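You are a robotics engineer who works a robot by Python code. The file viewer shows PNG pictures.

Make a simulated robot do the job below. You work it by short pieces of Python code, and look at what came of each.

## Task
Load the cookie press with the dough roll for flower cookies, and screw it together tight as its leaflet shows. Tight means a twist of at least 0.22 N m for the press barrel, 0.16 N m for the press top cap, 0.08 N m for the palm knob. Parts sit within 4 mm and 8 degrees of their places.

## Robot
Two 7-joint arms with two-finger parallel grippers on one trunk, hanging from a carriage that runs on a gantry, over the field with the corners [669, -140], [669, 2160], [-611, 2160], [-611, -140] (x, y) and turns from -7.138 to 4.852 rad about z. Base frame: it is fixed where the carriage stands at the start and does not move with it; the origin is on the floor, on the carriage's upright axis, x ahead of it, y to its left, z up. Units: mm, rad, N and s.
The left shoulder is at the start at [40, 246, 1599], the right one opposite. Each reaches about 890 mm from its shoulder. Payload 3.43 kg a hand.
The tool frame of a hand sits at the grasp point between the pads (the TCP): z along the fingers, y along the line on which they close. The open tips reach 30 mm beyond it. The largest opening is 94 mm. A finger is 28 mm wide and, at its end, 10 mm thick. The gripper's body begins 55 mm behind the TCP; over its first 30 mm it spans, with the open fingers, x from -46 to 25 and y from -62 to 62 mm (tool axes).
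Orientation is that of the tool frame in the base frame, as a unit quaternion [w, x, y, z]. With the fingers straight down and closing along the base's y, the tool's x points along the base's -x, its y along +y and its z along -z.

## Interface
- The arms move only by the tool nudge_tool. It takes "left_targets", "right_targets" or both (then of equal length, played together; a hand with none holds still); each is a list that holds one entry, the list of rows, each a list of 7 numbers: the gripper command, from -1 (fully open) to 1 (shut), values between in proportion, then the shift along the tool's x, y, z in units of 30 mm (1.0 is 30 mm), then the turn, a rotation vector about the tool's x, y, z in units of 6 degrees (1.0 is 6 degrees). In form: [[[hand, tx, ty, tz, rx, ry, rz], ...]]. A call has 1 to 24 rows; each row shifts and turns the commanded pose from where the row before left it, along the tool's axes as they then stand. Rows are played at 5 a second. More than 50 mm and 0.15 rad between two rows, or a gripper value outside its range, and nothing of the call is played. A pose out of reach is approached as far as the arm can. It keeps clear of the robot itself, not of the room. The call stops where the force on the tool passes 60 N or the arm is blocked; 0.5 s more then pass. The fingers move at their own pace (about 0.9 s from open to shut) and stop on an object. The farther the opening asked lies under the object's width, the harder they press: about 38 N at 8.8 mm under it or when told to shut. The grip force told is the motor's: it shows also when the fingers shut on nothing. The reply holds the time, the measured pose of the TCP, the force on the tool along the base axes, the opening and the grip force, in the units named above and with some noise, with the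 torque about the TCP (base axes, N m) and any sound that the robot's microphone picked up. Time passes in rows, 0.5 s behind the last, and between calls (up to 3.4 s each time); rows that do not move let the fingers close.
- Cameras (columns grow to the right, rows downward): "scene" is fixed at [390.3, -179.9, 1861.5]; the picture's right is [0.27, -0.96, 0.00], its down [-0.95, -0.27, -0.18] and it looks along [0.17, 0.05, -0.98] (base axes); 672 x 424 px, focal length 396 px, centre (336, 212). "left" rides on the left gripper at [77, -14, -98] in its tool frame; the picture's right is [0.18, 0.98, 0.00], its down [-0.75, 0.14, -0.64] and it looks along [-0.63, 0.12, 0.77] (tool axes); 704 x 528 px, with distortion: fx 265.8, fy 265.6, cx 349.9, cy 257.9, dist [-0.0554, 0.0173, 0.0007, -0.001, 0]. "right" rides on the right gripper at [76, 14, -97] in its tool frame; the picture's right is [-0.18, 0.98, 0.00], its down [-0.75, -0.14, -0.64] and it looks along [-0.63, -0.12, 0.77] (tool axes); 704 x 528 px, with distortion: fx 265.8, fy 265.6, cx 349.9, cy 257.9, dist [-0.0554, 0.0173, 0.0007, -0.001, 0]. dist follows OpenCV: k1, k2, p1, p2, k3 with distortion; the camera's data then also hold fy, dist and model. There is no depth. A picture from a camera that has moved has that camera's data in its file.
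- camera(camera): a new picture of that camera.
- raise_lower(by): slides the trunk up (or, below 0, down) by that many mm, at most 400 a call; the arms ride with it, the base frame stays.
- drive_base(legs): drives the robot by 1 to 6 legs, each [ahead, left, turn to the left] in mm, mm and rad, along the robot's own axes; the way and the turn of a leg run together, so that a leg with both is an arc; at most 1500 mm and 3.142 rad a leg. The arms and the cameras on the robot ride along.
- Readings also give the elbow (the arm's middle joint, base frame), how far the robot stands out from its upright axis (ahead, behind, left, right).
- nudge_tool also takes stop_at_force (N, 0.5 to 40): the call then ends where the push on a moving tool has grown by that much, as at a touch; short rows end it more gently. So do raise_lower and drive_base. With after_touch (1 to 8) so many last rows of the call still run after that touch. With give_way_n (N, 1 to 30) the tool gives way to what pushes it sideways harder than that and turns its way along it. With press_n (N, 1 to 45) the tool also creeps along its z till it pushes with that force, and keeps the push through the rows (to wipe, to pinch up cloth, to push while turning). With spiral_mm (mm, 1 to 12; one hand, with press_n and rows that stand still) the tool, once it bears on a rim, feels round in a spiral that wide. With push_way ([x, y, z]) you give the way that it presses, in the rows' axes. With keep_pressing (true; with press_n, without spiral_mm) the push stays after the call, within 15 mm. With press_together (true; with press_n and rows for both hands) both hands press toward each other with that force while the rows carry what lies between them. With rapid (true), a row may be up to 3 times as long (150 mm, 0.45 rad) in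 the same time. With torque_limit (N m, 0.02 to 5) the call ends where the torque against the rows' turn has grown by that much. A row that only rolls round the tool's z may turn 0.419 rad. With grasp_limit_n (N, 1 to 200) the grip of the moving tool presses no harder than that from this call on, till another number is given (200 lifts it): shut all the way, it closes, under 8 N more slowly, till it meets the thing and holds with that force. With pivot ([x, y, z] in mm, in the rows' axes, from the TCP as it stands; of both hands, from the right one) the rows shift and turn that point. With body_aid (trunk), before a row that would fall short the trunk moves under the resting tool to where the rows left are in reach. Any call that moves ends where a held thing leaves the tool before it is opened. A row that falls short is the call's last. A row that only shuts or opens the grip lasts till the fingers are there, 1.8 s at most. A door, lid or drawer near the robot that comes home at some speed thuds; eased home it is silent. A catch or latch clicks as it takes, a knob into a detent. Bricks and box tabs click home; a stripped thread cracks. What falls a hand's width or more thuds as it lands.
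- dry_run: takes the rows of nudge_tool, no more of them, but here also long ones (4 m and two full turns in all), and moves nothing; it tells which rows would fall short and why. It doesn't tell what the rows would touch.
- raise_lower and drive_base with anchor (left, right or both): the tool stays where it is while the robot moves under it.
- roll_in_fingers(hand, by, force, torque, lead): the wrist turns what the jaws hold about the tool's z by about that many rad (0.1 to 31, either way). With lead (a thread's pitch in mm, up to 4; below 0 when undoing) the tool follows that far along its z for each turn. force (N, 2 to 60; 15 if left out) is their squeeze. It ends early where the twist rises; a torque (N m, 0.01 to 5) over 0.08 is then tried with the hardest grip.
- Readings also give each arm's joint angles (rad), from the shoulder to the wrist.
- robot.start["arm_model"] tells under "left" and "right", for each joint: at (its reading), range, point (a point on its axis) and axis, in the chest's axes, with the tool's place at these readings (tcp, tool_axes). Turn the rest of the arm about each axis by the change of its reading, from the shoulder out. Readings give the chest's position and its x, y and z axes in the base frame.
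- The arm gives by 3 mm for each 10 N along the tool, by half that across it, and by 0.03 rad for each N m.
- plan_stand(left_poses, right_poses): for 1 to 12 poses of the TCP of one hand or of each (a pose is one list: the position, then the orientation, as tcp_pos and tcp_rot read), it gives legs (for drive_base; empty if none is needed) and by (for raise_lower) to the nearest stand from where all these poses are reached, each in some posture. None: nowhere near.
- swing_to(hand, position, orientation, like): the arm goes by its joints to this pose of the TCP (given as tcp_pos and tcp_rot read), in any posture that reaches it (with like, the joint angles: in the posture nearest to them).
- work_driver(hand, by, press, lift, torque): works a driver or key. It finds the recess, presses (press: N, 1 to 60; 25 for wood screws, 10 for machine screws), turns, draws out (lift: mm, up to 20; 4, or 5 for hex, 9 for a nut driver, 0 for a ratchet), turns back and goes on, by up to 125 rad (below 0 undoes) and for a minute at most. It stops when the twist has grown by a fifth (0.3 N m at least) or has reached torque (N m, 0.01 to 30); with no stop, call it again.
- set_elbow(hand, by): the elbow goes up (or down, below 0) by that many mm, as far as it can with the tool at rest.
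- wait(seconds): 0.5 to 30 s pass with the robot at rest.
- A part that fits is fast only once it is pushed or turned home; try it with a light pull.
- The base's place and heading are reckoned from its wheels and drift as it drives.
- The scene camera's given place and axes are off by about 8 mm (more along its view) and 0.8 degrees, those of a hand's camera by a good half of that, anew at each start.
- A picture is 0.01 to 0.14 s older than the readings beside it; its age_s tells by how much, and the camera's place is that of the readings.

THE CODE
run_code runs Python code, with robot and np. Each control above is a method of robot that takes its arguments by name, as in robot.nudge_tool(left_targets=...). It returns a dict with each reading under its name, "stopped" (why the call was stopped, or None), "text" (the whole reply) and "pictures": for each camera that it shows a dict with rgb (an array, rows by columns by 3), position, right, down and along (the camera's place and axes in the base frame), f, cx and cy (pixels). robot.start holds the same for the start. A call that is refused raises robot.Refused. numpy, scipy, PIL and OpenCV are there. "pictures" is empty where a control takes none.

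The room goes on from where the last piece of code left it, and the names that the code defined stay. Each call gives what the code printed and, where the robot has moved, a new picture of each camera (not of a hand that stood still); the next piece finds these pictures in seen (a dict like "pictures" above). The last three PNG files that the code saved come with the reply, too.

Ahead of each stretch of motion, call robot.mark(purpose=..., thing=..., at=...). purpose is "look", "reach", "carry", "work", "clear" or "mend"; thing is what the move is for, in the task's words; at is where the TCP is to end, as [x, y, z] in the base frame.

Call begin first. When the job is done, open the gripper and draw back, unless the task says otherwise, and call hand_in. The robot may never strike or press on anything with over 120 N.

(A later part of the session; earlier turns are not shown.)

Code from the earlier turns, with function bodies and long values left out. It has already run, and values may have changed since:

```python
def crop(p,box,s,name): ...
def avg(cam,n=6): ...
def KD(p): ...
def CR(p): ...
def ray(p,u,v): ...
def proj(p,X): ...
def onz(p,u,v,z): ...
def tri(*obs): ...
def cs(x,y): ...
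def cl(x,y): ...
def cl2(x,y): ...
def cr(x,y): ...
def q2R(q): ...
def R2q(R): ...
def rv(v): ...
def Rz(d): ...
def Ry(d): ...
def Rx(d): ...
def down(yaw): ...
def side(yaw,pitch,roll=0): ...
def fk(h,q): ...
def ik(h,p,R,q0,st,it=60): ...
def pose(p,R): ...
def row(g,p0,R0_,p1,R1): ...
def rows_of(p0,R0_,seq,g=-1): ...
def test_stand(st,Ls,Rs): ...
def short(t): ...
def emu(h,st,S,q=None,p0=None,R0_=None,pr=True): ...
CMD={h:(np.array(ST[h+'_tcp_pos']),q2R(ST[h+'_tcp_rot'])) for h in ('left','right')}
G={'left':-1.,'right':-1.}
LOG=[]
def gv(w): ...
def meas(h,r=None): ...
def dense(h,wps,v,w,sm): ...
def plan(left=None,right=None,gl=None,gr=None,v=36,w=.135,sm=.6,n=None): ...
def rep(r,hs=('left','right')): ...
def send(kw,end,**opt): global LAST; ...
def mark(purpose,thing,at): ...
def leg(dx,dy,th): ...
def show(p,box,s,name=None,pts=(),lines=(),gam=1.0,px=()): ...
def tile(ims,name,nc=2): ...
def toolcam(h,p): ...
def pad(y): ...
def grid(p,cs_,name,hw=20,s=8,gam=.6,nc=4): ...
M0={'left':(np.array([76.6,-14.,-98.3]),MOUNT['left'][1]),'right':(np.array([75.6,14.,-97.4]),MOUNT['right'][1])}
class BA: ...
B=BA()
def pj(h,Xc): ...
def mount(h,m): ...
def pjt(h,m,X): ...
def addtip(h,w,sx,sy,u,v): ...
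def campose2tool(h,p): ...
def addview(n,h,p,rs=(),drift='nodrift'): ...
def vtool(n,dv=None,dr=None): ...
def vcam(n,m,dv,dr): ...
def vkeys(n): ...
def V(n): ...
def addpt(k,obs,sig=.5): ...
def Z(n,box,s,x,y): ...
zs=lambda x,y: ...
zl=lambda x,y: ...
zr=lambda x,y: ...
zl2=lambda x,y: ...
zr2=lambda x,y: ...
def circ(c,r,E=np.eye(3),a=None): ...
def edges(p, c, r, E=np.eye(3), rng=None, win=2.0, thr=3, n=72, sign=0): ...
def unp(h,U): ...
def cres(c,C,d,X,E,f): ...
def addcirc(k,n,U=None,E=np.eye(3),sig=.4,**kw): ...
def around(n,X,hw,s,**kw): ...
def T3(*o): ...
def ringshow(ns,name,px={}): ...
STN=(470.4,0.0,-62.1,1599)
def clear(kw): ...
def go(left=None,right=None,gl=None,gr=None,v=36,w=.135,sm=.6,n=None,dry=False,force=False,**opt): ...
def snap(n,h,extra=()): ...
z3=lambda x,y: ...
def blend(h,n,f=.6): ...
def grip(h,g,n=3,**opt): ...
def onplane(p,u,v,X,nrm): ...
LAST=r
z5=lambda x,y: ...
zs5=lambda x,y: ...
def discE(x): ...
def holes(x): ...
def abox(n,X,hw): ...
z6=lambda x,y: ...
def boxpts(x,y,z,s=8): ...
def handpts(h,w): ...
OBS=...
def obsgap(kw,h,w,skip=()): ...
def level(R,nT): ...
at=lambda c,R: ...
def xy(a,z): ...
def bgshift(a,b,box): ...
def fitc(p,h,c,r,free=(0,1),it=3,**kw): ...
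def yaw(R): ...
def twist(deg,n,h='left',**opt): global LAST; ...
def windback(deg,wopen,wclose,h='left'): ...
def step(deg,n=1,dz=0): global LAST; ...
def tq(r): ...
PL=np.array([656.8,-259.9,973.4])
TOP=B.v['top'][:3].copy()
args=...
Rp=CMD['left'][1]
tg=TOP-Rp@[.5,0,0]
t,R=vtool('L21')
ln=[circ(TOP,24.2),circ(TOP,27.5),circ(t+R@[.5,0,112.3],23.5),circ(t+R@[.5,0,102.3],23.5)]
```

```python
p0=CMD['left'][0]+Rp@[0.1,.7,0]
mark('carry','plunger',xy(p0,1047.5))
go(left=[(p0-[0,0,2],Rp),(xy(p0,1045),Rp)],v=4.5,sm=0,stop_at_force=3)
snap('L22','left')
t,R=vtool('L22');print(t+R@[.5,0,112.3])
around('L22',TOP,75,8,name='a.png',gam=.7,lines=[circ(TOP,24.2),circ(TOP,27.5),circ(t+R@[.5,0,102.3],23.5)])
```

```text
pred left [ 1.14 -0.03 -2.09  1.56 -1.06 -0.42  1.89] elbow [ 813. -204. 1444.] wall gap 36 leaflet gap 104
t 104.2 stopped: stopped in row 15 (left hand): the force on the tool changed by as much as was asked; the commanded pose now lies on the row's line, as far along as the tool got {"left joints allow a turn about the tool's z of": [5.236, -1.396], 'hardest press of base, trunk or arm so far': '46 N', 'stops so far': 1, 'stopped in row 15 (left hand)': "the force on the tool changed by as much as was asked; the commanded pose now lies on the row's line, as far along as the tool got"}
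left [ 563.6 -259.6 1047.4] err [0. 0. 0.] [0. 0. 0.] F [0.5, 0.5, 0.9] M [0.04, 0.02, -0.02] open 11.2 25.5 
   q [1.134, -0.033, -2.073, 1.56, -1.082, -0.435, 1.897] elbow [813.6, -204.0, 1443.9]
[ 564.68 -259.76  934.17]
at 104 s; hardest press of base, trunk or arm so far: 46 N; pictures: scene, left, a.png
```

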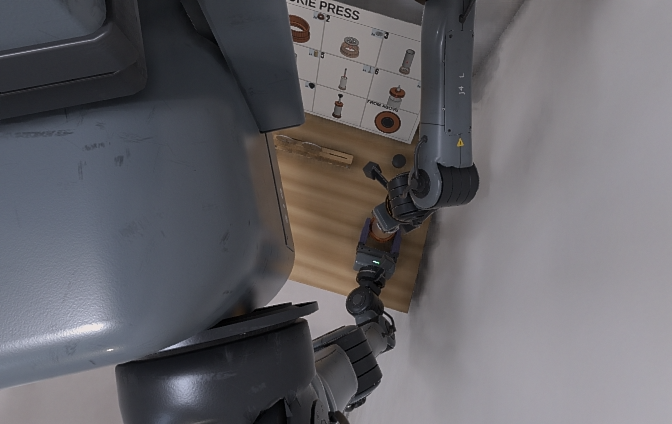

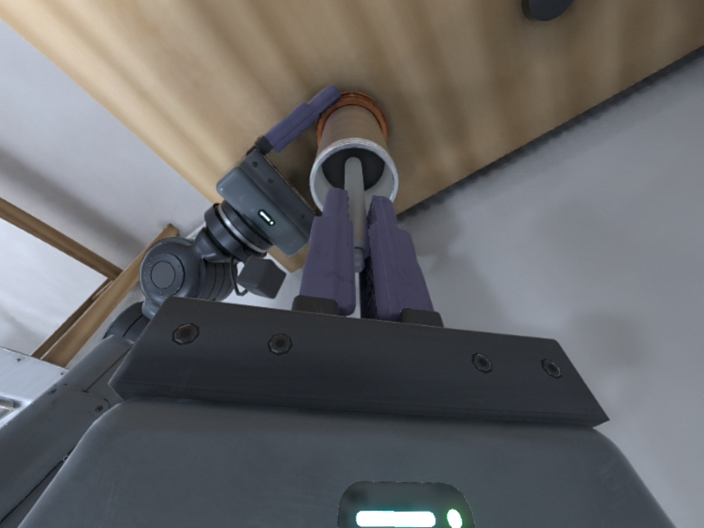

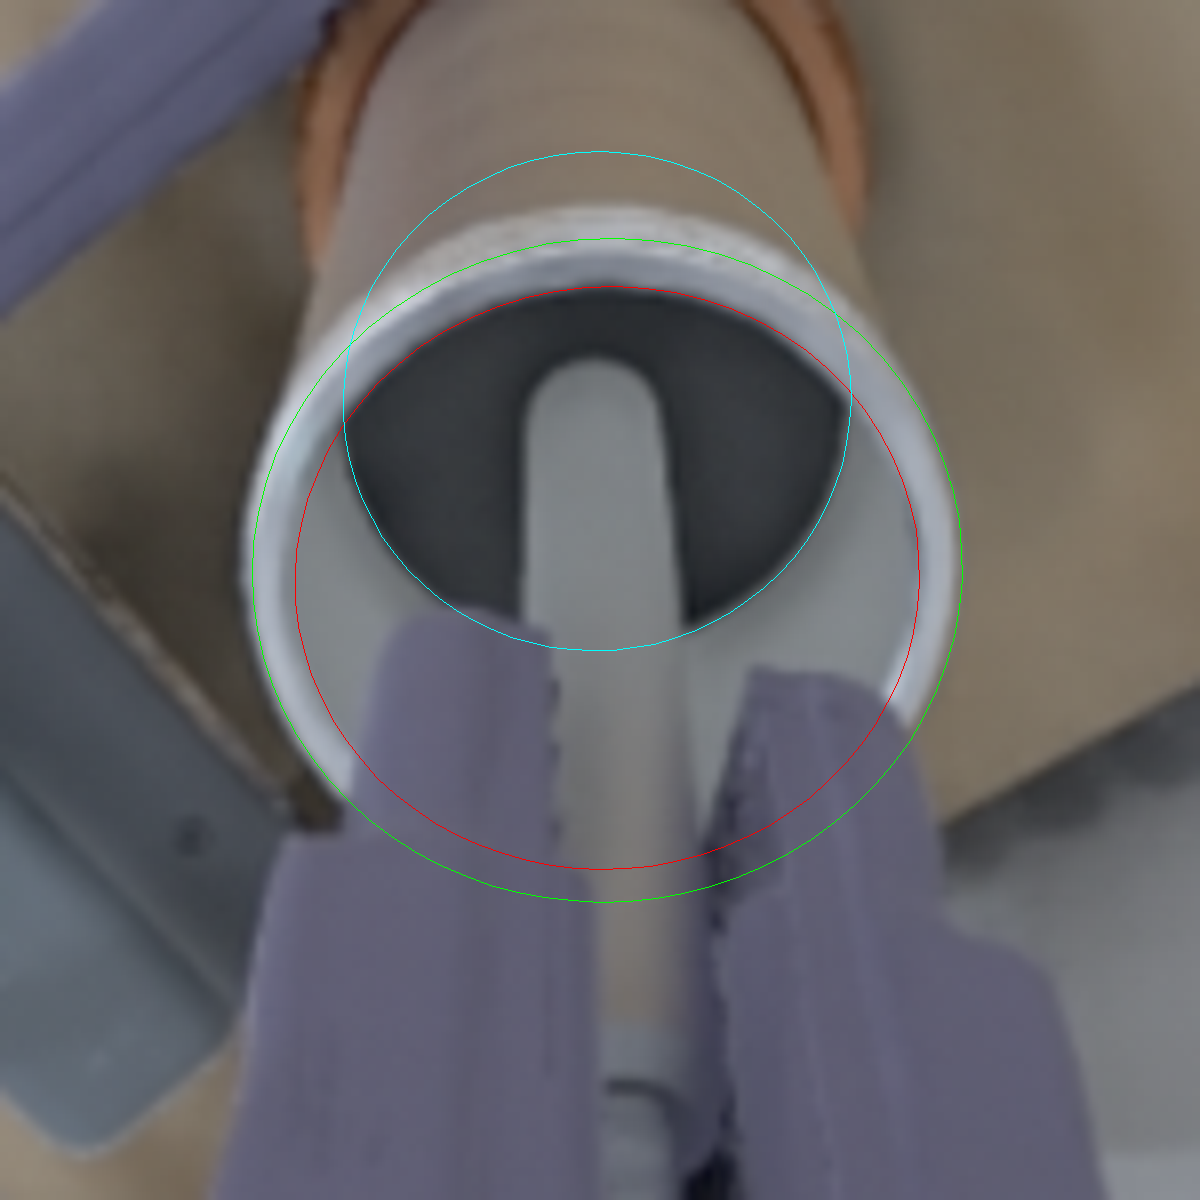

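```python
mark('clear','plunger',CMD['left'][0])
grip('left',gv(40),n=1);snap('L23','left')
t,R=vtool('L23');RT=onz(V('L23'),357.3,268.5,1058)
around('L23',xy(TOP,1020),75,6,name='b.png',gam=.7,lines=[circ(TOP,24.2),circ(xy(TOP,1047.8),6),circ(xy(TOP,1057.3),3)])
CP=B.v['caphole'].copy();print(CP)
ln=[circ(xy(CP,873),6.5),circ(xy(CP,873),12.5),circ(xy(CP,865),32),circ(xy(CP,849.5),32)]
ims=[]
for n in ('L16','L17','L14','L0'):
    p=V(n);hw=int(np.ptp(proj(p,np.concatenate(ln)),axis=0).max()*.6);ims.append(around(n,xy(CP,860),hw,330/hw,gam=.8,lines=ln))
tile(ims,'a.png')
q0=np.array(LAST['left_joint angles'])
for y in (-135,-90,-60):
    emu('left',STN,[(xy(TOP,1100),down(-135)),((530,-120,1060),down((y-135)/2)),(xy(CP,930),down(y)),(xy(CP,886),down(y)),((530,-120,1080),down(y+40)),(xy(TOP,1105),down(y+80)),(xy(TOP,1012),down(y+80))],q0,*CMD['left']);print()
```

```text
t 105.2 stopped: None {'left_mean force': [-0.1, -0.11, 0.21], 'right_mean force': [-0.2, 0.55, 0.17], "left joints allow a turn about the tool's z of": [5.236, -1.396], 'hardest press of base, trunk or arm so far': '46 N', 'stops so far': 1}
left [ 565.8 -259.3 1047.8] err [2.2 0.3 0.4] [0. 0. 0.] F [0.1, 0.1, -0.8] M [-0.06, 0.01, 0.0] open 40.1 0.1 
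   q [1.134, -0.03, -2.073, 1.562, -1.08, -0.435, 1.895] elbow [812.1, -199.0, 1442.7]
[477.01  42.27 873.4 ]
  l [ 564.94 -259.5  1100.  ] [ 1.22 -0.   -2.    1.71 -1.2  -0.41  2.01] 0.0 [ 827. -211. 1469.]
  l [ 530. -120. 1060.] [ 1.03 -0.05 -2.17  1.89 -1.2  -0.69  2.27] 0.0 [ 801. -187. 1410.]
  l [477.01  42.27 930.  ] [ 0.61 -0.16 -2.54  1.54 -0.79 -0.92  2.1 ] 0.0 [ 724. -102. 1312.]
  l [477.01  42.27 886.  ] [ 0.52 -0.12 -2.54  1.37 -0.62 -0.88  1.87] 0.0 [ 724.  -75. 1297.]
  l [ 530. -120. 1080.] [ 0.88  0.05 -1.97  1.92 -1.44 -0.79  2.95] 0.0 [ 815. -151. 1374.]
  l [ 564.94 -259.5  1105.  ] [ 0.83  0.09 -1.53  1.65 -1.44 -0.76  2.97] 0.24 [ 823. -143. 1370.]
  l [ 564.94 -259.5  1012.  ] [ 0.66  0.1  -1.53  1.39 -1.27 -0.87  2.82] 0.0 [ 809. -104. 1332.]

  l [ 564.94 -259.5  1100.  ] [ 1.22 -0.   -2.    1.71 -1.2  -0.41  2.01] 0.0 [ 827. -211. 1469.]
  l [ 530. -120. 1060.] [ 0.98 -0.01 -2.12  1.88 -1.25 -0.72  2.63] 0.0 [ 807. -174. 1396.]
  l [477.01  42.27 930.  ] [ 0.55 -0.05 -2.43  1.54 -0.77 -1.    2.71] 0.0 [ 747.  -76. 1299.]
  l [477.01  42.27 886.  ] [ 0.52 -0.1  -2.52  1.37 -0.61 -0.89  2.63] 0.0 [ 727.  -71. 1295.]
  l [ 530. -120. 1080.] [-0.37  0.02 -0.65  1.92 -1.4  -1.78  2.23] 0.0 [ 649.  163. 1274.]
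  l [ 564.94 -259.5  1105.  ] [-0.15 -0.2  -0.49  1.74 -1.1  -1.85  2.47] 0.0 [ 625.   61. 1269.]
  l [ 564.94 -259.5  1012.  ] [ 0.11  0.05 -0.83  1.46 -1.   -1.44  2.73] 0.0 [ 727.   25. 1264.]

  l [ 564.94 -259.5  1100.  ] [ 1.22 -0.   -2.    1.71 -1.2  -0.41  2.01] 0.0 [ 827. -211. 1469.]
  l [ 530. -120. 1060.] [ 0.95  0.01 -2.08  1.87 -1.28 -0.75  2.87] 0.0 [ 810. -166. 1388.]
  l [477.01  42.27 930.  ] [ 0.46  0.08 -2.28  1.56 -0.68 -1.09  2.97] 0.0 [ 773.  -36. 1286.]
  l [477.01  42.27 886.  ] [ 0.45  0.02 -2.37  1.38 -0.54 -0.97  2.91] 0.0 [ 752.  -39. 1284.]
  l [ 530. -120. 1080.] [-0.36  0.06 -0.69  1.94 -1.31 -1.76  2.71] 0.0 [ 662.  165. 1273.]
  l [ 564.94 -259.5  1105.  ] [-0.15 -0.17 -0.52  1.75 -1.01 -1.83  2.94] 0.0 [ 633.   65. 1267.]
  l [ 564.94 -259.5  1012.  ] [ 0.04  0.05 -0.81  1.51 -0.73 -1.47  2.97] 0.0 [ 718.   46. 1261.]
at 105 s; hardest press of base, trunk or arm so far: 46 N; pictures: scene, left, b.png, a.png
```

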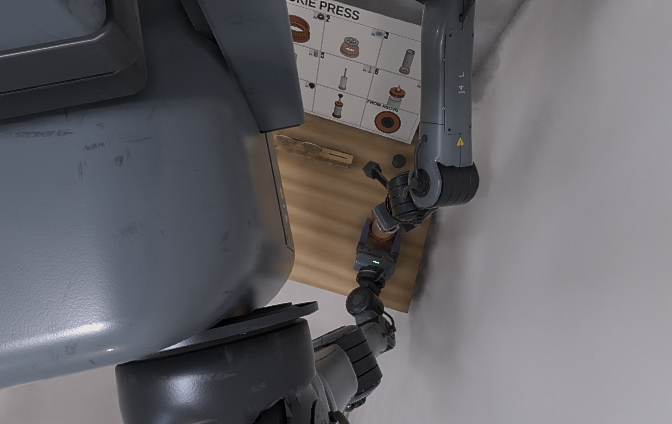

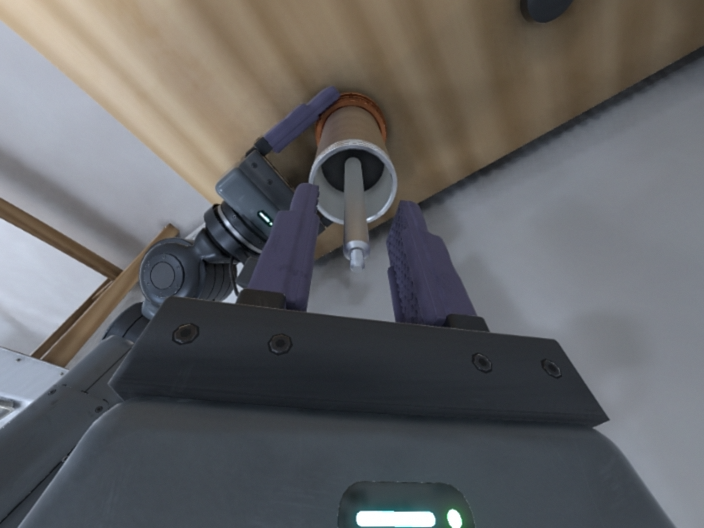

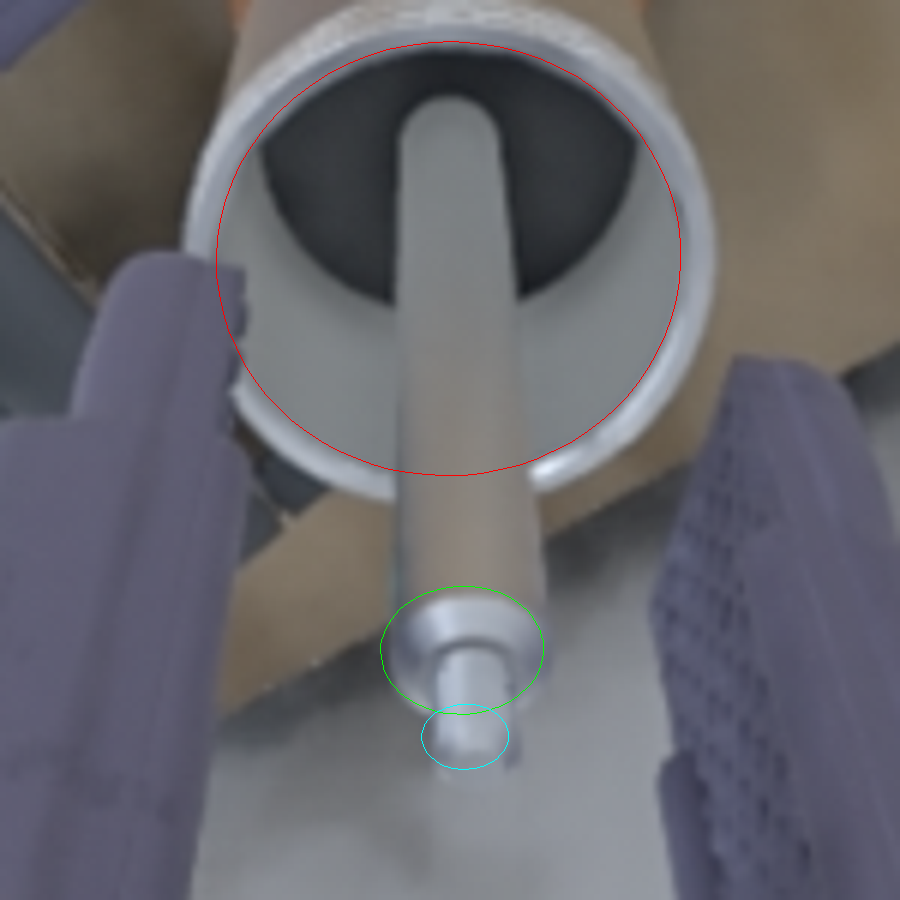

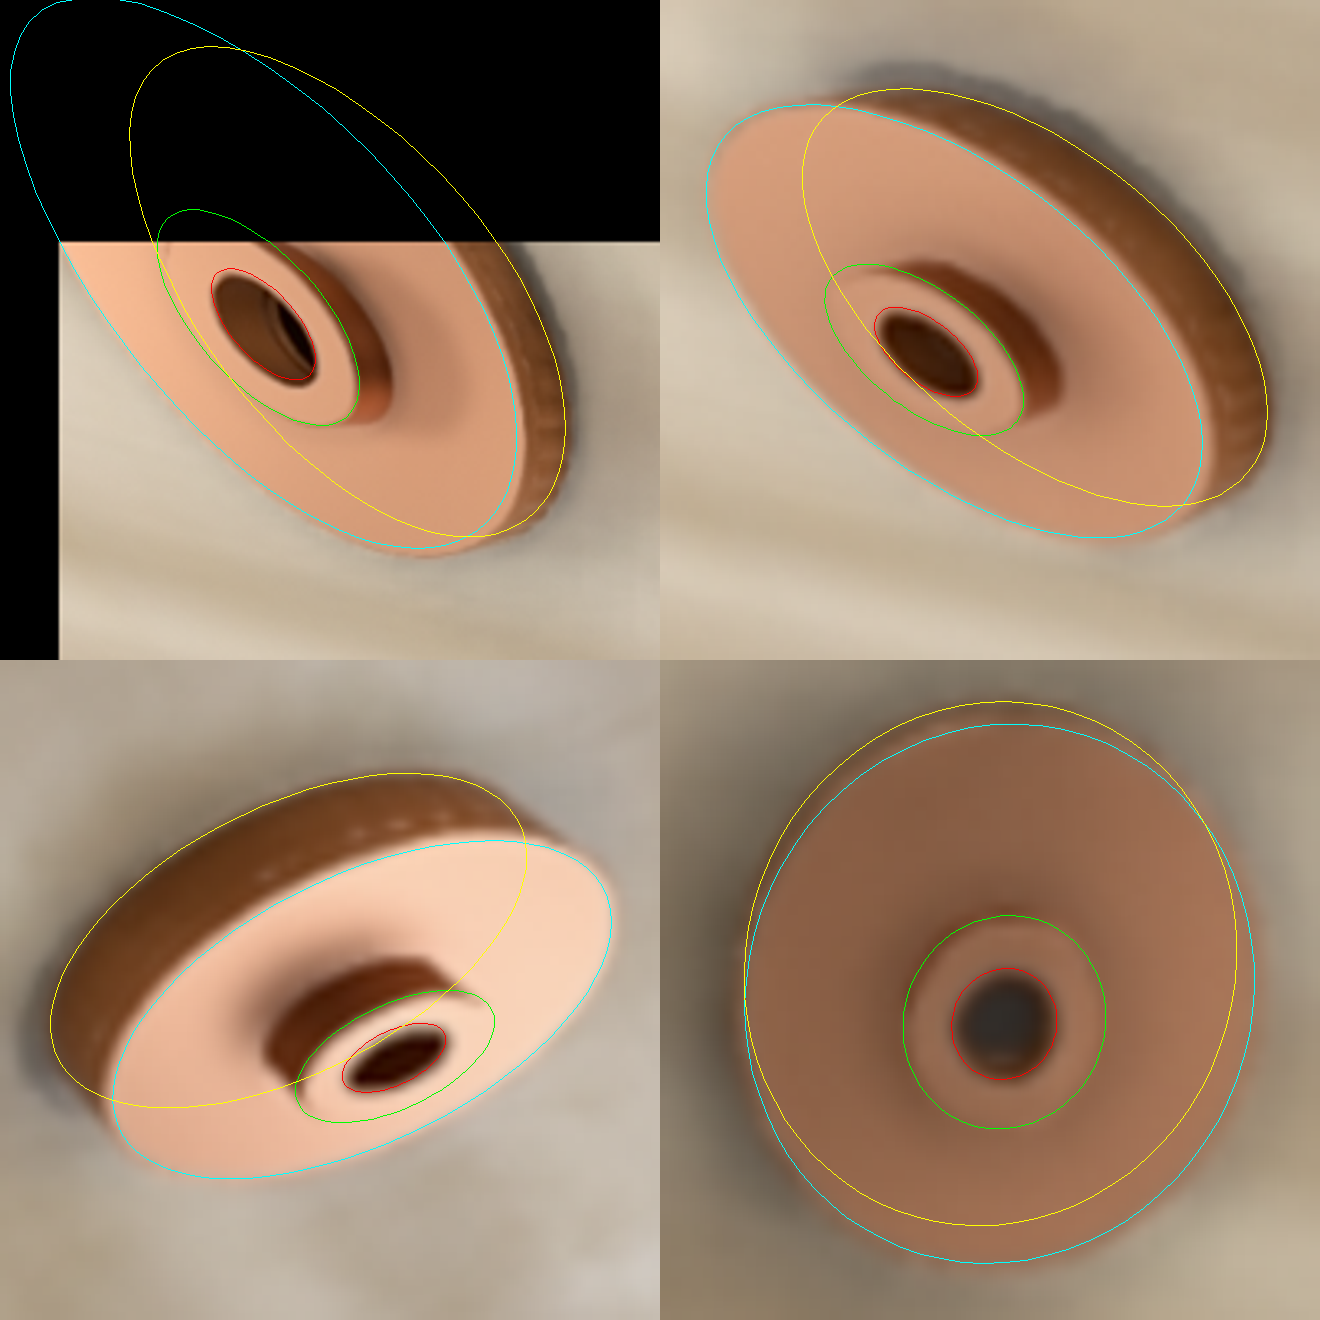

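```python
OBS['rod']=(564.8,-259.7,6.5,1059)
def fkw(h,q):
    t,R,pts,_=fk(h,q);Rb=Rz(STN[2]);o=np.array([STN[0],STN[1],STN[3]]);return Rb@t+o,Rb@R,pts@Rb.T+o
def swingshow(h,qa,qb):
    for f in np.linspace(0,1,9):
        t,R,pts=fkw(h,qa+(qb-qa)*f);print(round(f,2),t.round(),R[:,2],'elbow',pts[3].round(),'j5',pts[4].round(),'cam',(t+R@M0[h][0]).round())
qa=emu('left',STN,[(xy(TOP,1100),down(-135)),((560,-190,1100),down(-135))],q0,*CMD['left'])[-1]
qb,e,_=ik('left',xy(CP,935),down(-60),[-.1,.3,-1.5,1.5,.3,-1.15,1.4],STN);print(qb,e)
swingshow('left',qa,qb)
emu('left',STN,[(xy(CP,886),down(-60)),((530,-120,1080),down(-20)),(xy(TOP,1105),down(20)),(xy(TOP,1012),down(20))],qb,xy(CP,935),down(-60));
```

```text
l [ 564.94 -259.5  1100.  ] [ 1.22 -0.   -2.    1.71 -1.2  -0.41  2.01] 0.0 [ 827. -211. 1469.]
  l [ 560. -190. 1100.] [ 1.17  0.02 -2.05  1.9  -1.23 -0.53  2.18] 0.0 [ 833. -201. 1455.]
[-0.09  0.39 -1.74  1.6   0.43 -1.2   1.36] 4.230983899928327e-06
0.0 [ 560. -190. 1100.] [-0. -0. -1.] elbow [ 833. -201. 1455.] j5 [ 567. -229. 1357.] cam [ 604. -126. 1198.]
0.12 [ 497. -174. 1079.] [-0.21 -0.01 -0.98] elbow [ 835. -171. 1409.] j5 [ 566. -211. 1324.] cam [ 553. -104. 1166.]
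0.25 [ 448. -164. 1065.] [-0.35 -0.07 -0.94] elbow [ 833. -135. 1368.] j5 [ 564. -188. 1291.] cam [ 506.  -85. 1143.]
0.38 [ 418. -158. 1051.] [-0.41 -0.14 -0.9 ] elbow [ 828.  -94. 1333.] j5 [ 561. -158. 1258.] cam [ 468.  -69. 1124.]
0.5 [ 405. -148. 1032.] [-0.41 -0.2  -0.89] elbow [ 820.  -48. 1305.] j5 [ 557. -121. 1227.] cam [ 440.  -52. 1105.]
0.62 [ 409. -128. 1008.] [-0.35 -0.24 -0.91] elbow [ 811.    2. 1285.] j5 [ 551.  -78. 1200.] cam [ 424.  -30. 1085.]
0.75 [425. -91. 980.] [-0.25 -0.22 -0.94] elbow [ 801.   53. 1273.] j5 [ 545.  -27. 1177.] cam [ 417.    1. 1065.]
0.88 [449. -34. 953.] [-0.13 -0.14 -0.98] elbow [ 790.  105. 1270.] j5 [ 538.   29. 1161.] cam [ 419.   45. 1046.]
1.0 [477.  42. 935.] [ 0. -0. -1.] elbow [ 780.  157. 1276.] j5 [ 531.   91. 1153.] cam [ 427.  102. 1033.]
  l [477.01  42.27 886.  ] [-0.13  0.33 -1.65  1.4   0.33 -1.06  1.39] 0.0 [ 755.  158. 1272.]
  l [ 530. -120. 1080.] [-0.    0.36 -1.42  2.01  0.57 -1.66  1.6 ] 0.0 [ 789.  119. 1271.]
  l [ 564.94 -259.5  1105.  ] [ 0.12  0.11 -1.16  1.79  0.76 -1.79  1.85] 0.0 [ 739.   37. 1263.]
  l [ 564.94 -259.5  1012.  ] [-0.06 -0.02 -0.96  1.51  0.7  -1.48  1.69] 0.0 [ 676.   65. 1260.]
at 105 s; hardest press of base, trunk or arm so far: 46 N; pictures: none, as the robot has not moved
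```

```python
CMD['left']=(np.mean([vtool('L22')[0],vtool('L23')[0]],0),CMD['left'][1]);CP=np.array([477.0,41.8,873.])
mark('reach','press top cap',xy(CP,930))
args=dict(left=[(xy(TOP,1100)+[8,10,0],down(-135)),((545,-150,1085),down(-128)),(xy(CP,965),down(-110)),(xy(CP,930),down(-110))],gl=gv(82))
print(obsgap(plan(**args)[0],'left',50))
go(**args)
if not LAST['stopped']:
    r=robot.set_elbow(hand='left',by=-45);LAST=r;LOG.append(r);rep(r,['left'])
snap('L24','left')
ln=[circ(xy(CP,873),6.5),circ(xy(CP,873),12.5),circ(xy(CP,865),32.5),circ(xy(CP,849.5),32.5)]
around('L24',CP,70,8,name='a.png',gam=.8,lines=ln)
```

```text
gaps left {'knob': 196, 'cap': 27, 'ring': 152, 'press': 44, 'rod': 7} table 50
7.140717928837782
 pred left [ 0.59 -0.12 -2.5   1.54 -0.79 -0.95  2.48] elbow [ 731.  -95. 1308.] wall gap 38 leaflet gap 96
t 108.5 stopped: None {"left joints allow a turn about the tool's z of": [5.585, -4.014], 'hardest press of base, trunk or arm so far': '46 N', 'stops so far': 1}
left [477.4  41.6 930.7] err [ 0.4 -0.2  0.7] [ 0.16 -0.03 -0.04] F [-0.7, -1.1, -0.1] M [0.0, -0.01, -0.01] open 81.6 0.0 
   q [0.494, 0.042, -2.32, 1.552, -0.723, -1.059, 2.192] elbow [765.5, -46.5, 1291.2]
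t 109.4 stopped: None {'left hand out of reach, approached as far as the arm can': 'row 1', 'hardest press of base, trunk or arm so far': '46 N', 'stops so far': 1}
left [477.8  41.5 930.5] err [ 0.8 -0.3  0.5] [ 0.16 -0.03 -0.04] F [0.0, 0.5, 0.1] M [0.01, 0.0, -0.04] open 81.6 0.1 
   q [0.386, 0.18, -2.164, 1.571, -0.571, -1.147, 1.862] elbow [790.0, 2.0, 1280.3]
at 109 s; hardest press of base, trunk or arm so far: 46 N; pictures: scene, left, a.png
```

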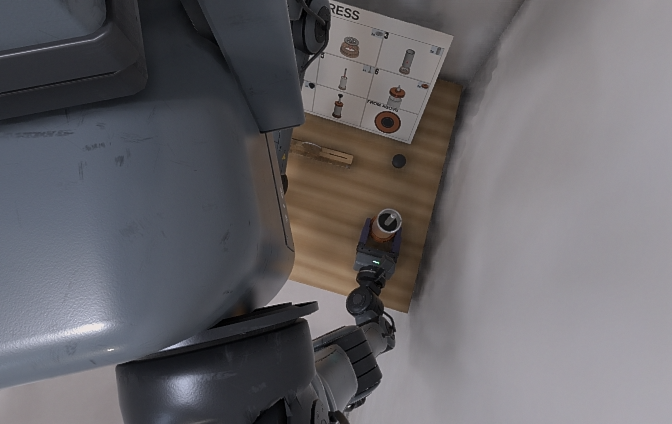

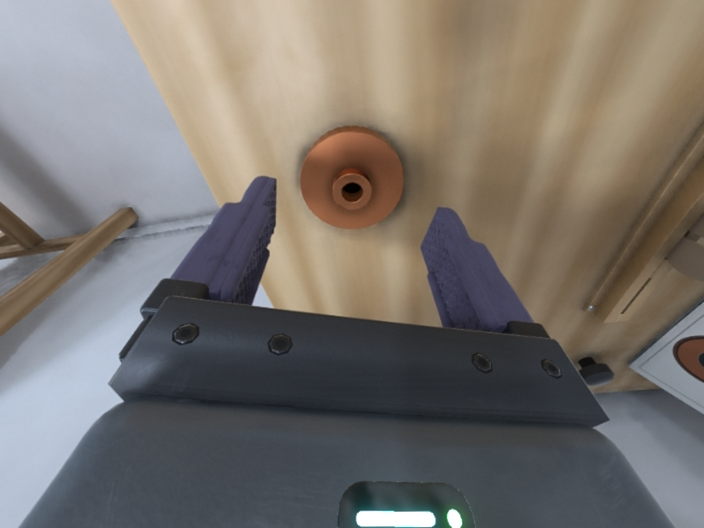

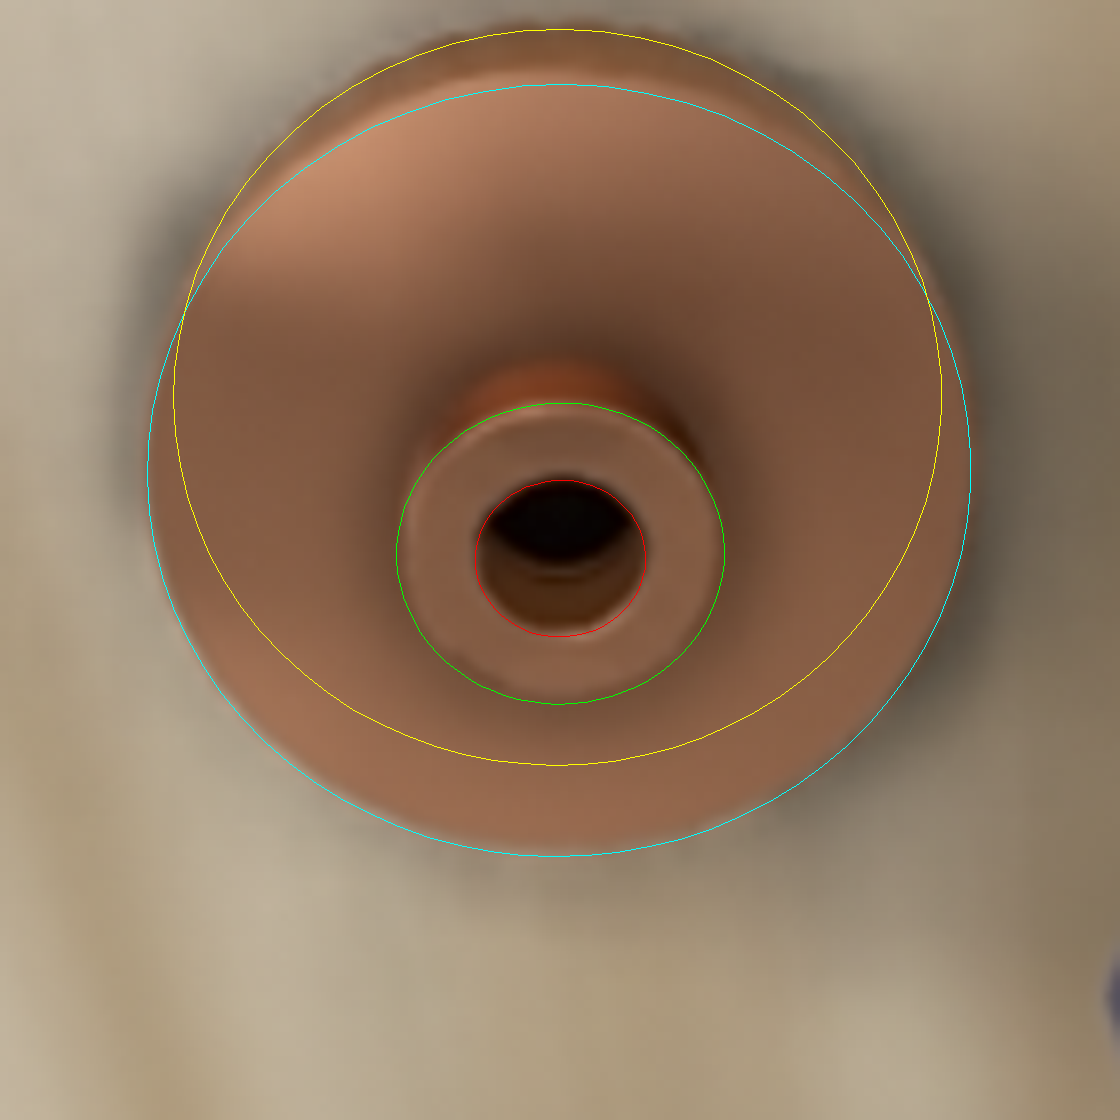

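```python
X,U,e=fitc(V('L24'),'left',xy(CP,873),6.5,sign=1,win=2);print(X,e)
t,R=vtool('L24');CMD['left']=(t,CMD['left'][1]);CP=X[:3]
mark('reach','press top cap',xy(CP,886.3))
go(left=[(xy(CP,886.3),down(-110))],gl=gv(77),v=15)
send({'left_targets':[[[gv(w),0,0,0,0,0,0] for w in (68,58.5,58.5,58.5)]]},{'left':(CMD['left'],gv(58.5))})
snap('L25','left');t,R=vtool('L25')
X,U,e=fitc(V('L25'),'left',xy(CP,873),6.5,sign=1,win=2.5);print('hole in tool',R.T@(X[:3]-t),e)
around('L25',CP,80,7,name='a.png',gam=.8,lines=[circ(X,6.5),circ(X,12.5),circ(xy(X,865),32.7)])
q0=np.array(LAST['left_joint angles'])
for y in (-110,-70,-30,10):
    Ls=[(xy(CP,940),down(-110+(y+110)*.2)),((540,-150,1100),down(-110+(y+110)*.8)),(xy(TOP,1112),down(y)),(xy(TOP,1012),down(y))]+[(xy(TOP,1012),down(y-30*k)) for k in range(1,16)]
    print(y,short(robot.dry_run(left_targets=[rows_of(*CMD['left'],Ls,G['left'])])['text']))
    emu('left',STN,Ls[:4],q0,*CMD['left'])
```

```text
[477.13  42.2  873.     6.5 ] 0.19879094954699475
 pred left [ 0.38  0.11 -2.26  1.39 -0.45 -1.02  1.83] elbow [ 767.  -10. 1276.] wall gap 290 leaflet gap 142
t 110.8 stopped: None {"left joints allow a turn about the tool's z of": [5.236, -3.84], 'hardest press of base, trunk or arm so far': '46 N', 'stops so far': 1}
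left [475.6  42.  887.3] err [-1.53 -0.2   1.  ] [ 0.16 -0.03 -0.04] F [1.2, 0.3, -0.5] M [-0.01, -0.06, -0.01] open 76.7 0.1 
   q [0.368, 0.11, -2.239, 1.389, -0.445, -1.028, 1.806] elbow [768.5, -5.1, 1274.0]
t 112.4 stopped: None {'left_mean force': [-0.03, 0.0, 0.1], 'right_mean force': [-0.35, -0.25, 0.41], "left joints allow a turn about the tool's z of": [5.236, -3.84], 'hardest press of base, trunk or arm so far': '46 N', 'stops so far': 1}
left [475.4  42.  887.3] err [-1.73 -0.2   1.  ] [ 0.16 -0.03 -0.04] F [0.1, 0.3, 0.7] M [-0.02, 0.01, 0.02] open 64.6 22.4 
   q [0.368, 0.11, -2.239, 1.389, -0.445, -1.028, 1.806] elbow [768.5, -5.1, 1274.0]
hole in tool [-0.21  0.02 13.56] 0.20752653386279138
-110 left hand would fall short: row 15, 16, 17, 18, 19 (row 15: joint 3, 7 at its end (1 is at the shoulder); short by 1.0 mm and 0.122 rad)
  l [477.13  42.2  940.  ] [ 0.38  0.2  -2.14  1.61 -0.58 -1.18  1.85] 0.0 [ 794.    3. 1279.]
  l [ 540. -150. 1100.] [-0.41 -0.11 -0.53  1.94 -1.38 -1.87  0.99] 0.0 [ 609.  151. 1281.]
  l [ 564.94 -259.5  1112.  ] [-0.18 -0.29 -0.4   1.73 -1.29 -1.92  0.8 ] 0.0 [ 598.   53. 1278.]
  l [ 564.94 -259.5  1012.  ] [ 0.18  0.05 -0.88  1.42 -1.15 -1.38  1.18] 0.0 [ 738.    6. 1268.]
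-70 left hand would fall short: row 17, 18, 19 (row 17: joint 3, 7 at its end (1 is at the shoulder); short by 1.0 mm and 0.471 rad)
  l [477.13  42.2  940.  ] [ 0.35  0.23 -2.11  1.61 -0.53 -1.19  1.91] 0.0 [ 798.   14. 1278.]
  l [ 540. -150. 1100.] [-0.38 -0.03 -0.6   1.96 -1.21 -1.82  1.48] 0.0 [ 634.  156. 1275.]
  l [ 564.94 -259.5  1112.  ] [-0.16 -0.22 -0.48  1.76 -1.1  -1.87  1.4 ] 0.0 [ 618.   62. 1271.]
  l [ 564.94 -259.5  1012.  ] [ 0.11  0.05 -0.83  1.46 -1.   -1.44  1.68] 0.0 [ 728.   25. 1264.]
-30 left hand would fall short: row 18, 19 (row 18: joint 3, 7 at its end (1 is at the shoulder); short by 2.0 mm and 0.314 rad)
  l [477.13  42.2  940.  ] [ 0.33  0.25 -2.08  1.62 -0.48 -1.21  1.97] 0.0 [ 801.   25. 1277.]
  l [ 540. -150. 1100.] [-0.31  0.11 -0.76  2.01 -0.81 -1.76  1.84] 0.0 [ 682.  161. 1270.]
  l [ 564.94 -259.5  1112.  ] [-0.13 -0.09 -0.63  1.81 -0.69 -1.81  1.86] 0.0 [ 655.   75. 1263.]
  l [ 564.94 -259.5  1012.  ] [ 0.02  0.05 -0.81  1.52 -0.64 -1.48  2.01] 0.0 [ 716.   51. 1260.]
10 left hand would fall short: row 19 (row 19: joint 3, 7 at its end (1 is at the shoulder); short by 1.0 mm and 0.122 rad)
  l [477.13  42.2  940.  ] [ 0.3   0.27 -2.06  1.62 -0.42 -1.22  2.02] 0.0 [ 803.   35. 1276.]
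  l [ 540. -150. 1100.] [-0.25  0.21 -0.91  2.03 -0.43 -1.73  2.19] 0.0 [ 719.  158. 1268.]
  l [ 564.94 -259.5  1112.  ] [-0.09  0.   -0.78  1.84 -0.28 -1.78  2.31] 0.0 [ 685.   77. 1259.]
  l [ 564.94 -259.5  1012.  ] [-0.02  0.05 -0.85  1.56 -0.26 -1.5   2.37] 0.0 [ 708.   66. 1259.]
at 112 s; hardest press of base, trunk or arm so far: 46 N; pictures: scene, left, a.png
```

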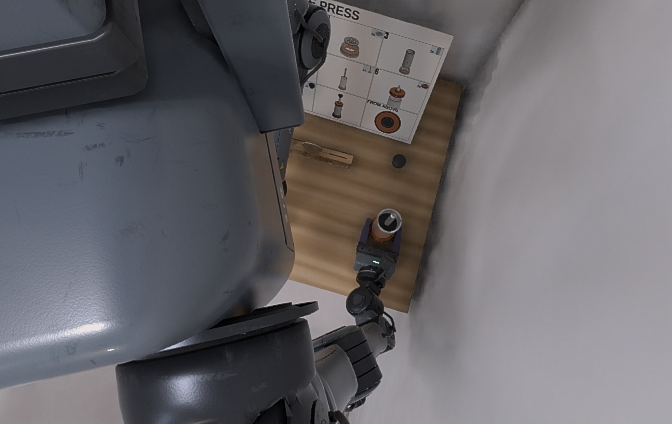

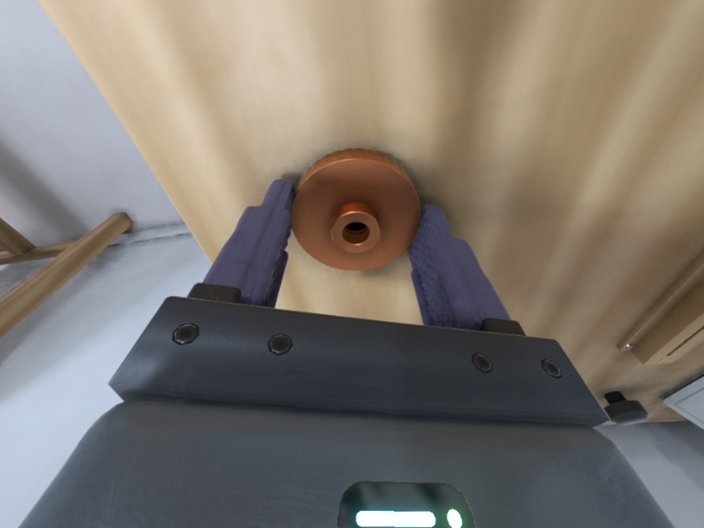

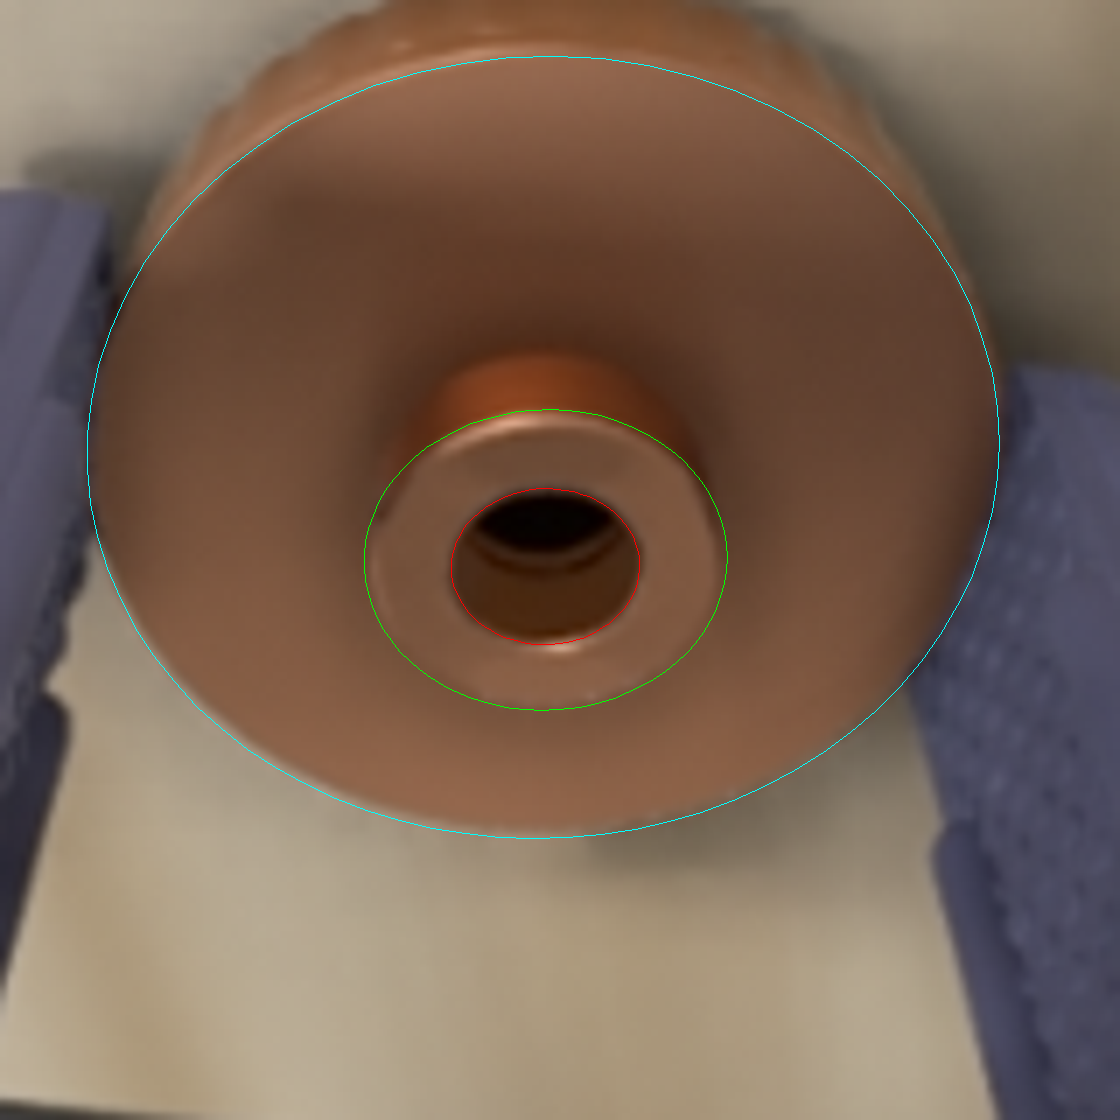

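```python
OBS.pop('cap');AX=np.array([564.8,-259.9,0]);Rc_=down(10)
mark('carry','press top cap',xy(AX,1075.5))
go(left=[(xy(CP,940),down(-88)),((540,-140,1105),down(-20)),(xy(AX,1112),Rc_),(xy(AX,1100),Rc_)],v=34,sm=.45)
print(np.linalg.norm(meas('left')[0]-CMD['left'][0]))
if not LAST['stopped'] and np.linalg.norm(meas('left')[0]-CMD['left'][0])<3 and abs(LAST['left_opening']-64.6)<1:
    go(left=[(xy(AX,1075.5),Rc_)],v=6,stop_at_force=3)
snap('L26','left');t,R=vtool('L26');hc=t+R@[-.2,0,13.5]
around('L26',hc,40,12,name='a.png',gam=.7,lines=[circ(hc,6.5),circ(xy(hc,1058),3)])
around('L26',xy(AX,1010),100,5,name='b.png',gam=.7,lines=[circ(xy(hc,984.5),27.5),circ(xy(hc,984.5),24.2)]);print(hc)
```

```text
pred left [-0.08  0.01 -0.78  1.81 -0.29 -1.75  2.33] elbow [ 688.   77. 1259.] wall gap 65 leaflet gap 109
t 116.3 stopped: None {"left joints allow a turn about the tool's z of": [1.92, -1.745], 'hardest press of base, trunk or arm so far': '46 N', 'stops so far': 1}
left [ 561.9 -259.7 1100.9] err [-2.9  0.2  0.9] [ 0.12 -0.1  -0.24] F [0.4, 0.1, -0.6] M [0.0, 0.01, 0.03] open 64.6 22.0 
   q [-0.073, 0.017, -0.806, 1.806, -0.229, -1.751, 2.285] elbow [687.6, 75.2, 1258.8]
3.043024810940547
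[ 562.93 -261.01 1086.86]
at 116 s; hardest press of base, trunk or arm so far: 46 N; pictures: scene, left, a.png, b.png
```

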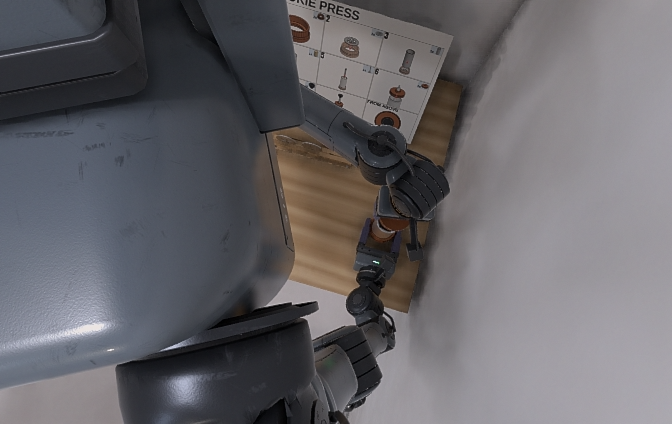

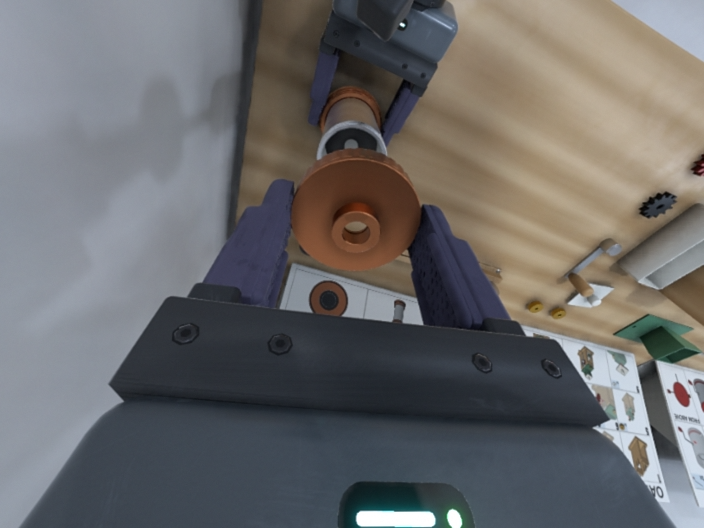

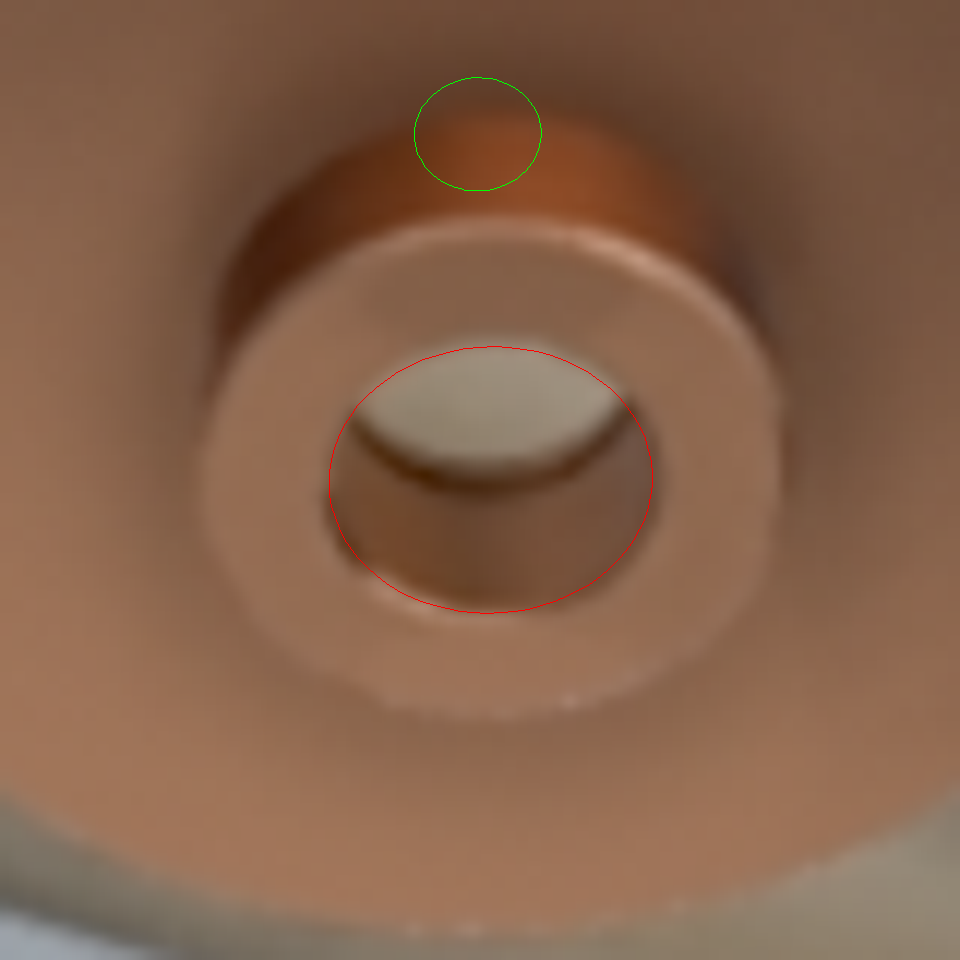

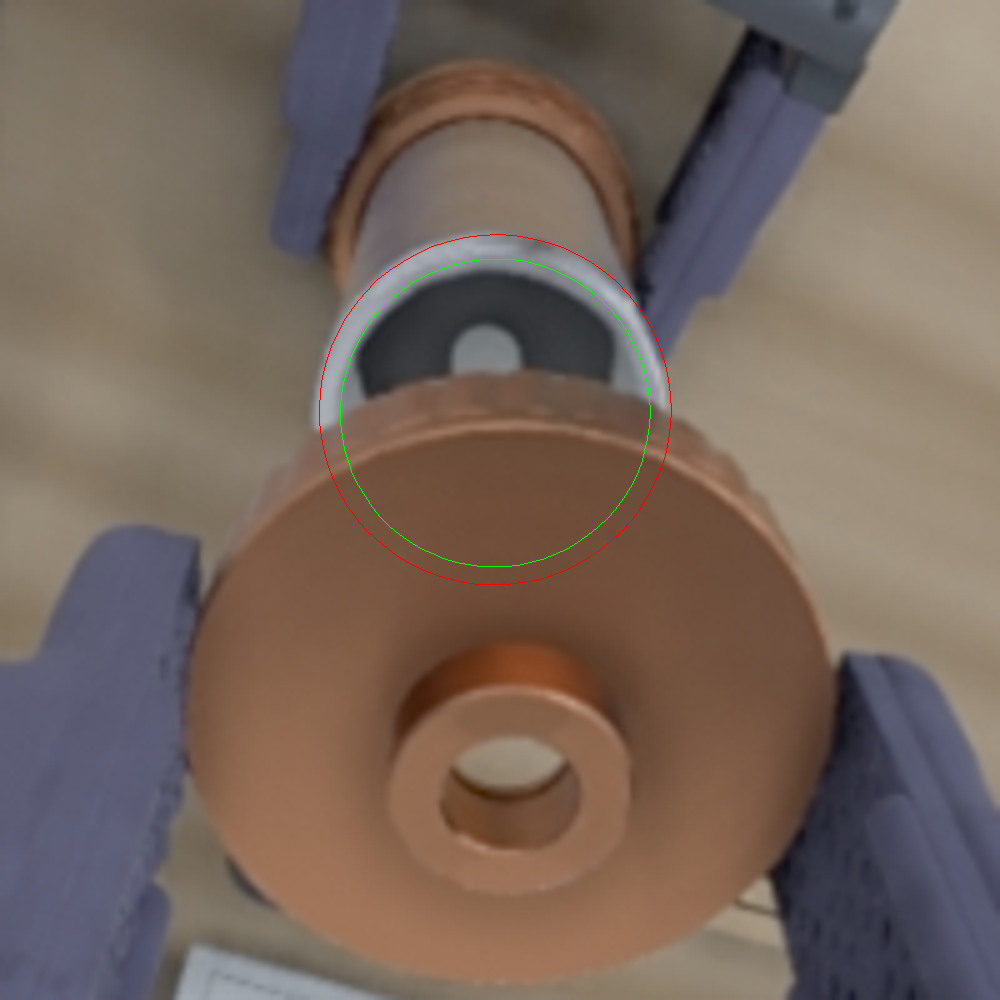

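```python
X,U,e=fitc(V('L26'),'left',[564.8,-261,984.5],24.2,sign=1,win=2,rng=[(-65,65)]);d=xy(X[:3]-hc,0);print(X,e,d)
CMD['left']=(CMD['left'][0]-d,CMD['left'][1])
go(left=[(xy(AX,1094),Rc_),(xy(AX,1075.5),Rc_)],v=6,sm=0,stop_at_force=3)
snap('L27','left');t,R=vtool('L27');hc=t+R@[-.2,0,13.5]
around('L27',hc,40,12,name='a.png',gam=.7,lines=[circ(hc,6.5),circ(xy(hc,1058),3)])
around('L27',xy(AX,1010),100,5,name='b.png',gam=.7,lines=[circ(xy(hc,984.5),27.5),circ(xy(hc,984.5),24.2)]);print(hc)
```

```text
[ 564.68 -261.17  984.5    24.2 ] 0.17907051566430493 [ 1.74 -0.16  0.  ]
 pred left [-0.07  0.04 -0.81  1.75 -0.23 -1.68  2.3 ] elbow [ 697.   76. 1259.] wall gap 65 leaflet gap 207
t 118.2 stopped: None {"left joints allow a turn about the tool's z of": [2.269, -1.745], 'hardest press of base, trunk or arm so far': '46 N', 'stops so far': 1}
left [ 564.6 -259.  1074.5] err [-0.2  0.9 -1. ] [ 0.01 -0.11 -0.36] F [-0.8, 0.2, -0.6] M [-0.01, 0.02, -0.01] open 64.6 22.8 
   q [-0.066, 0.035, -0.815, 1.745, -0.22, -1.681, 2.286] elbow [698.2, 75.0, 1257.8]
[ 564.76 -260.07 1061.87]
at 118 s; hardest press of base, trunk or arm so far: 46 N; pictures: scene, left, a.png, b.png
```

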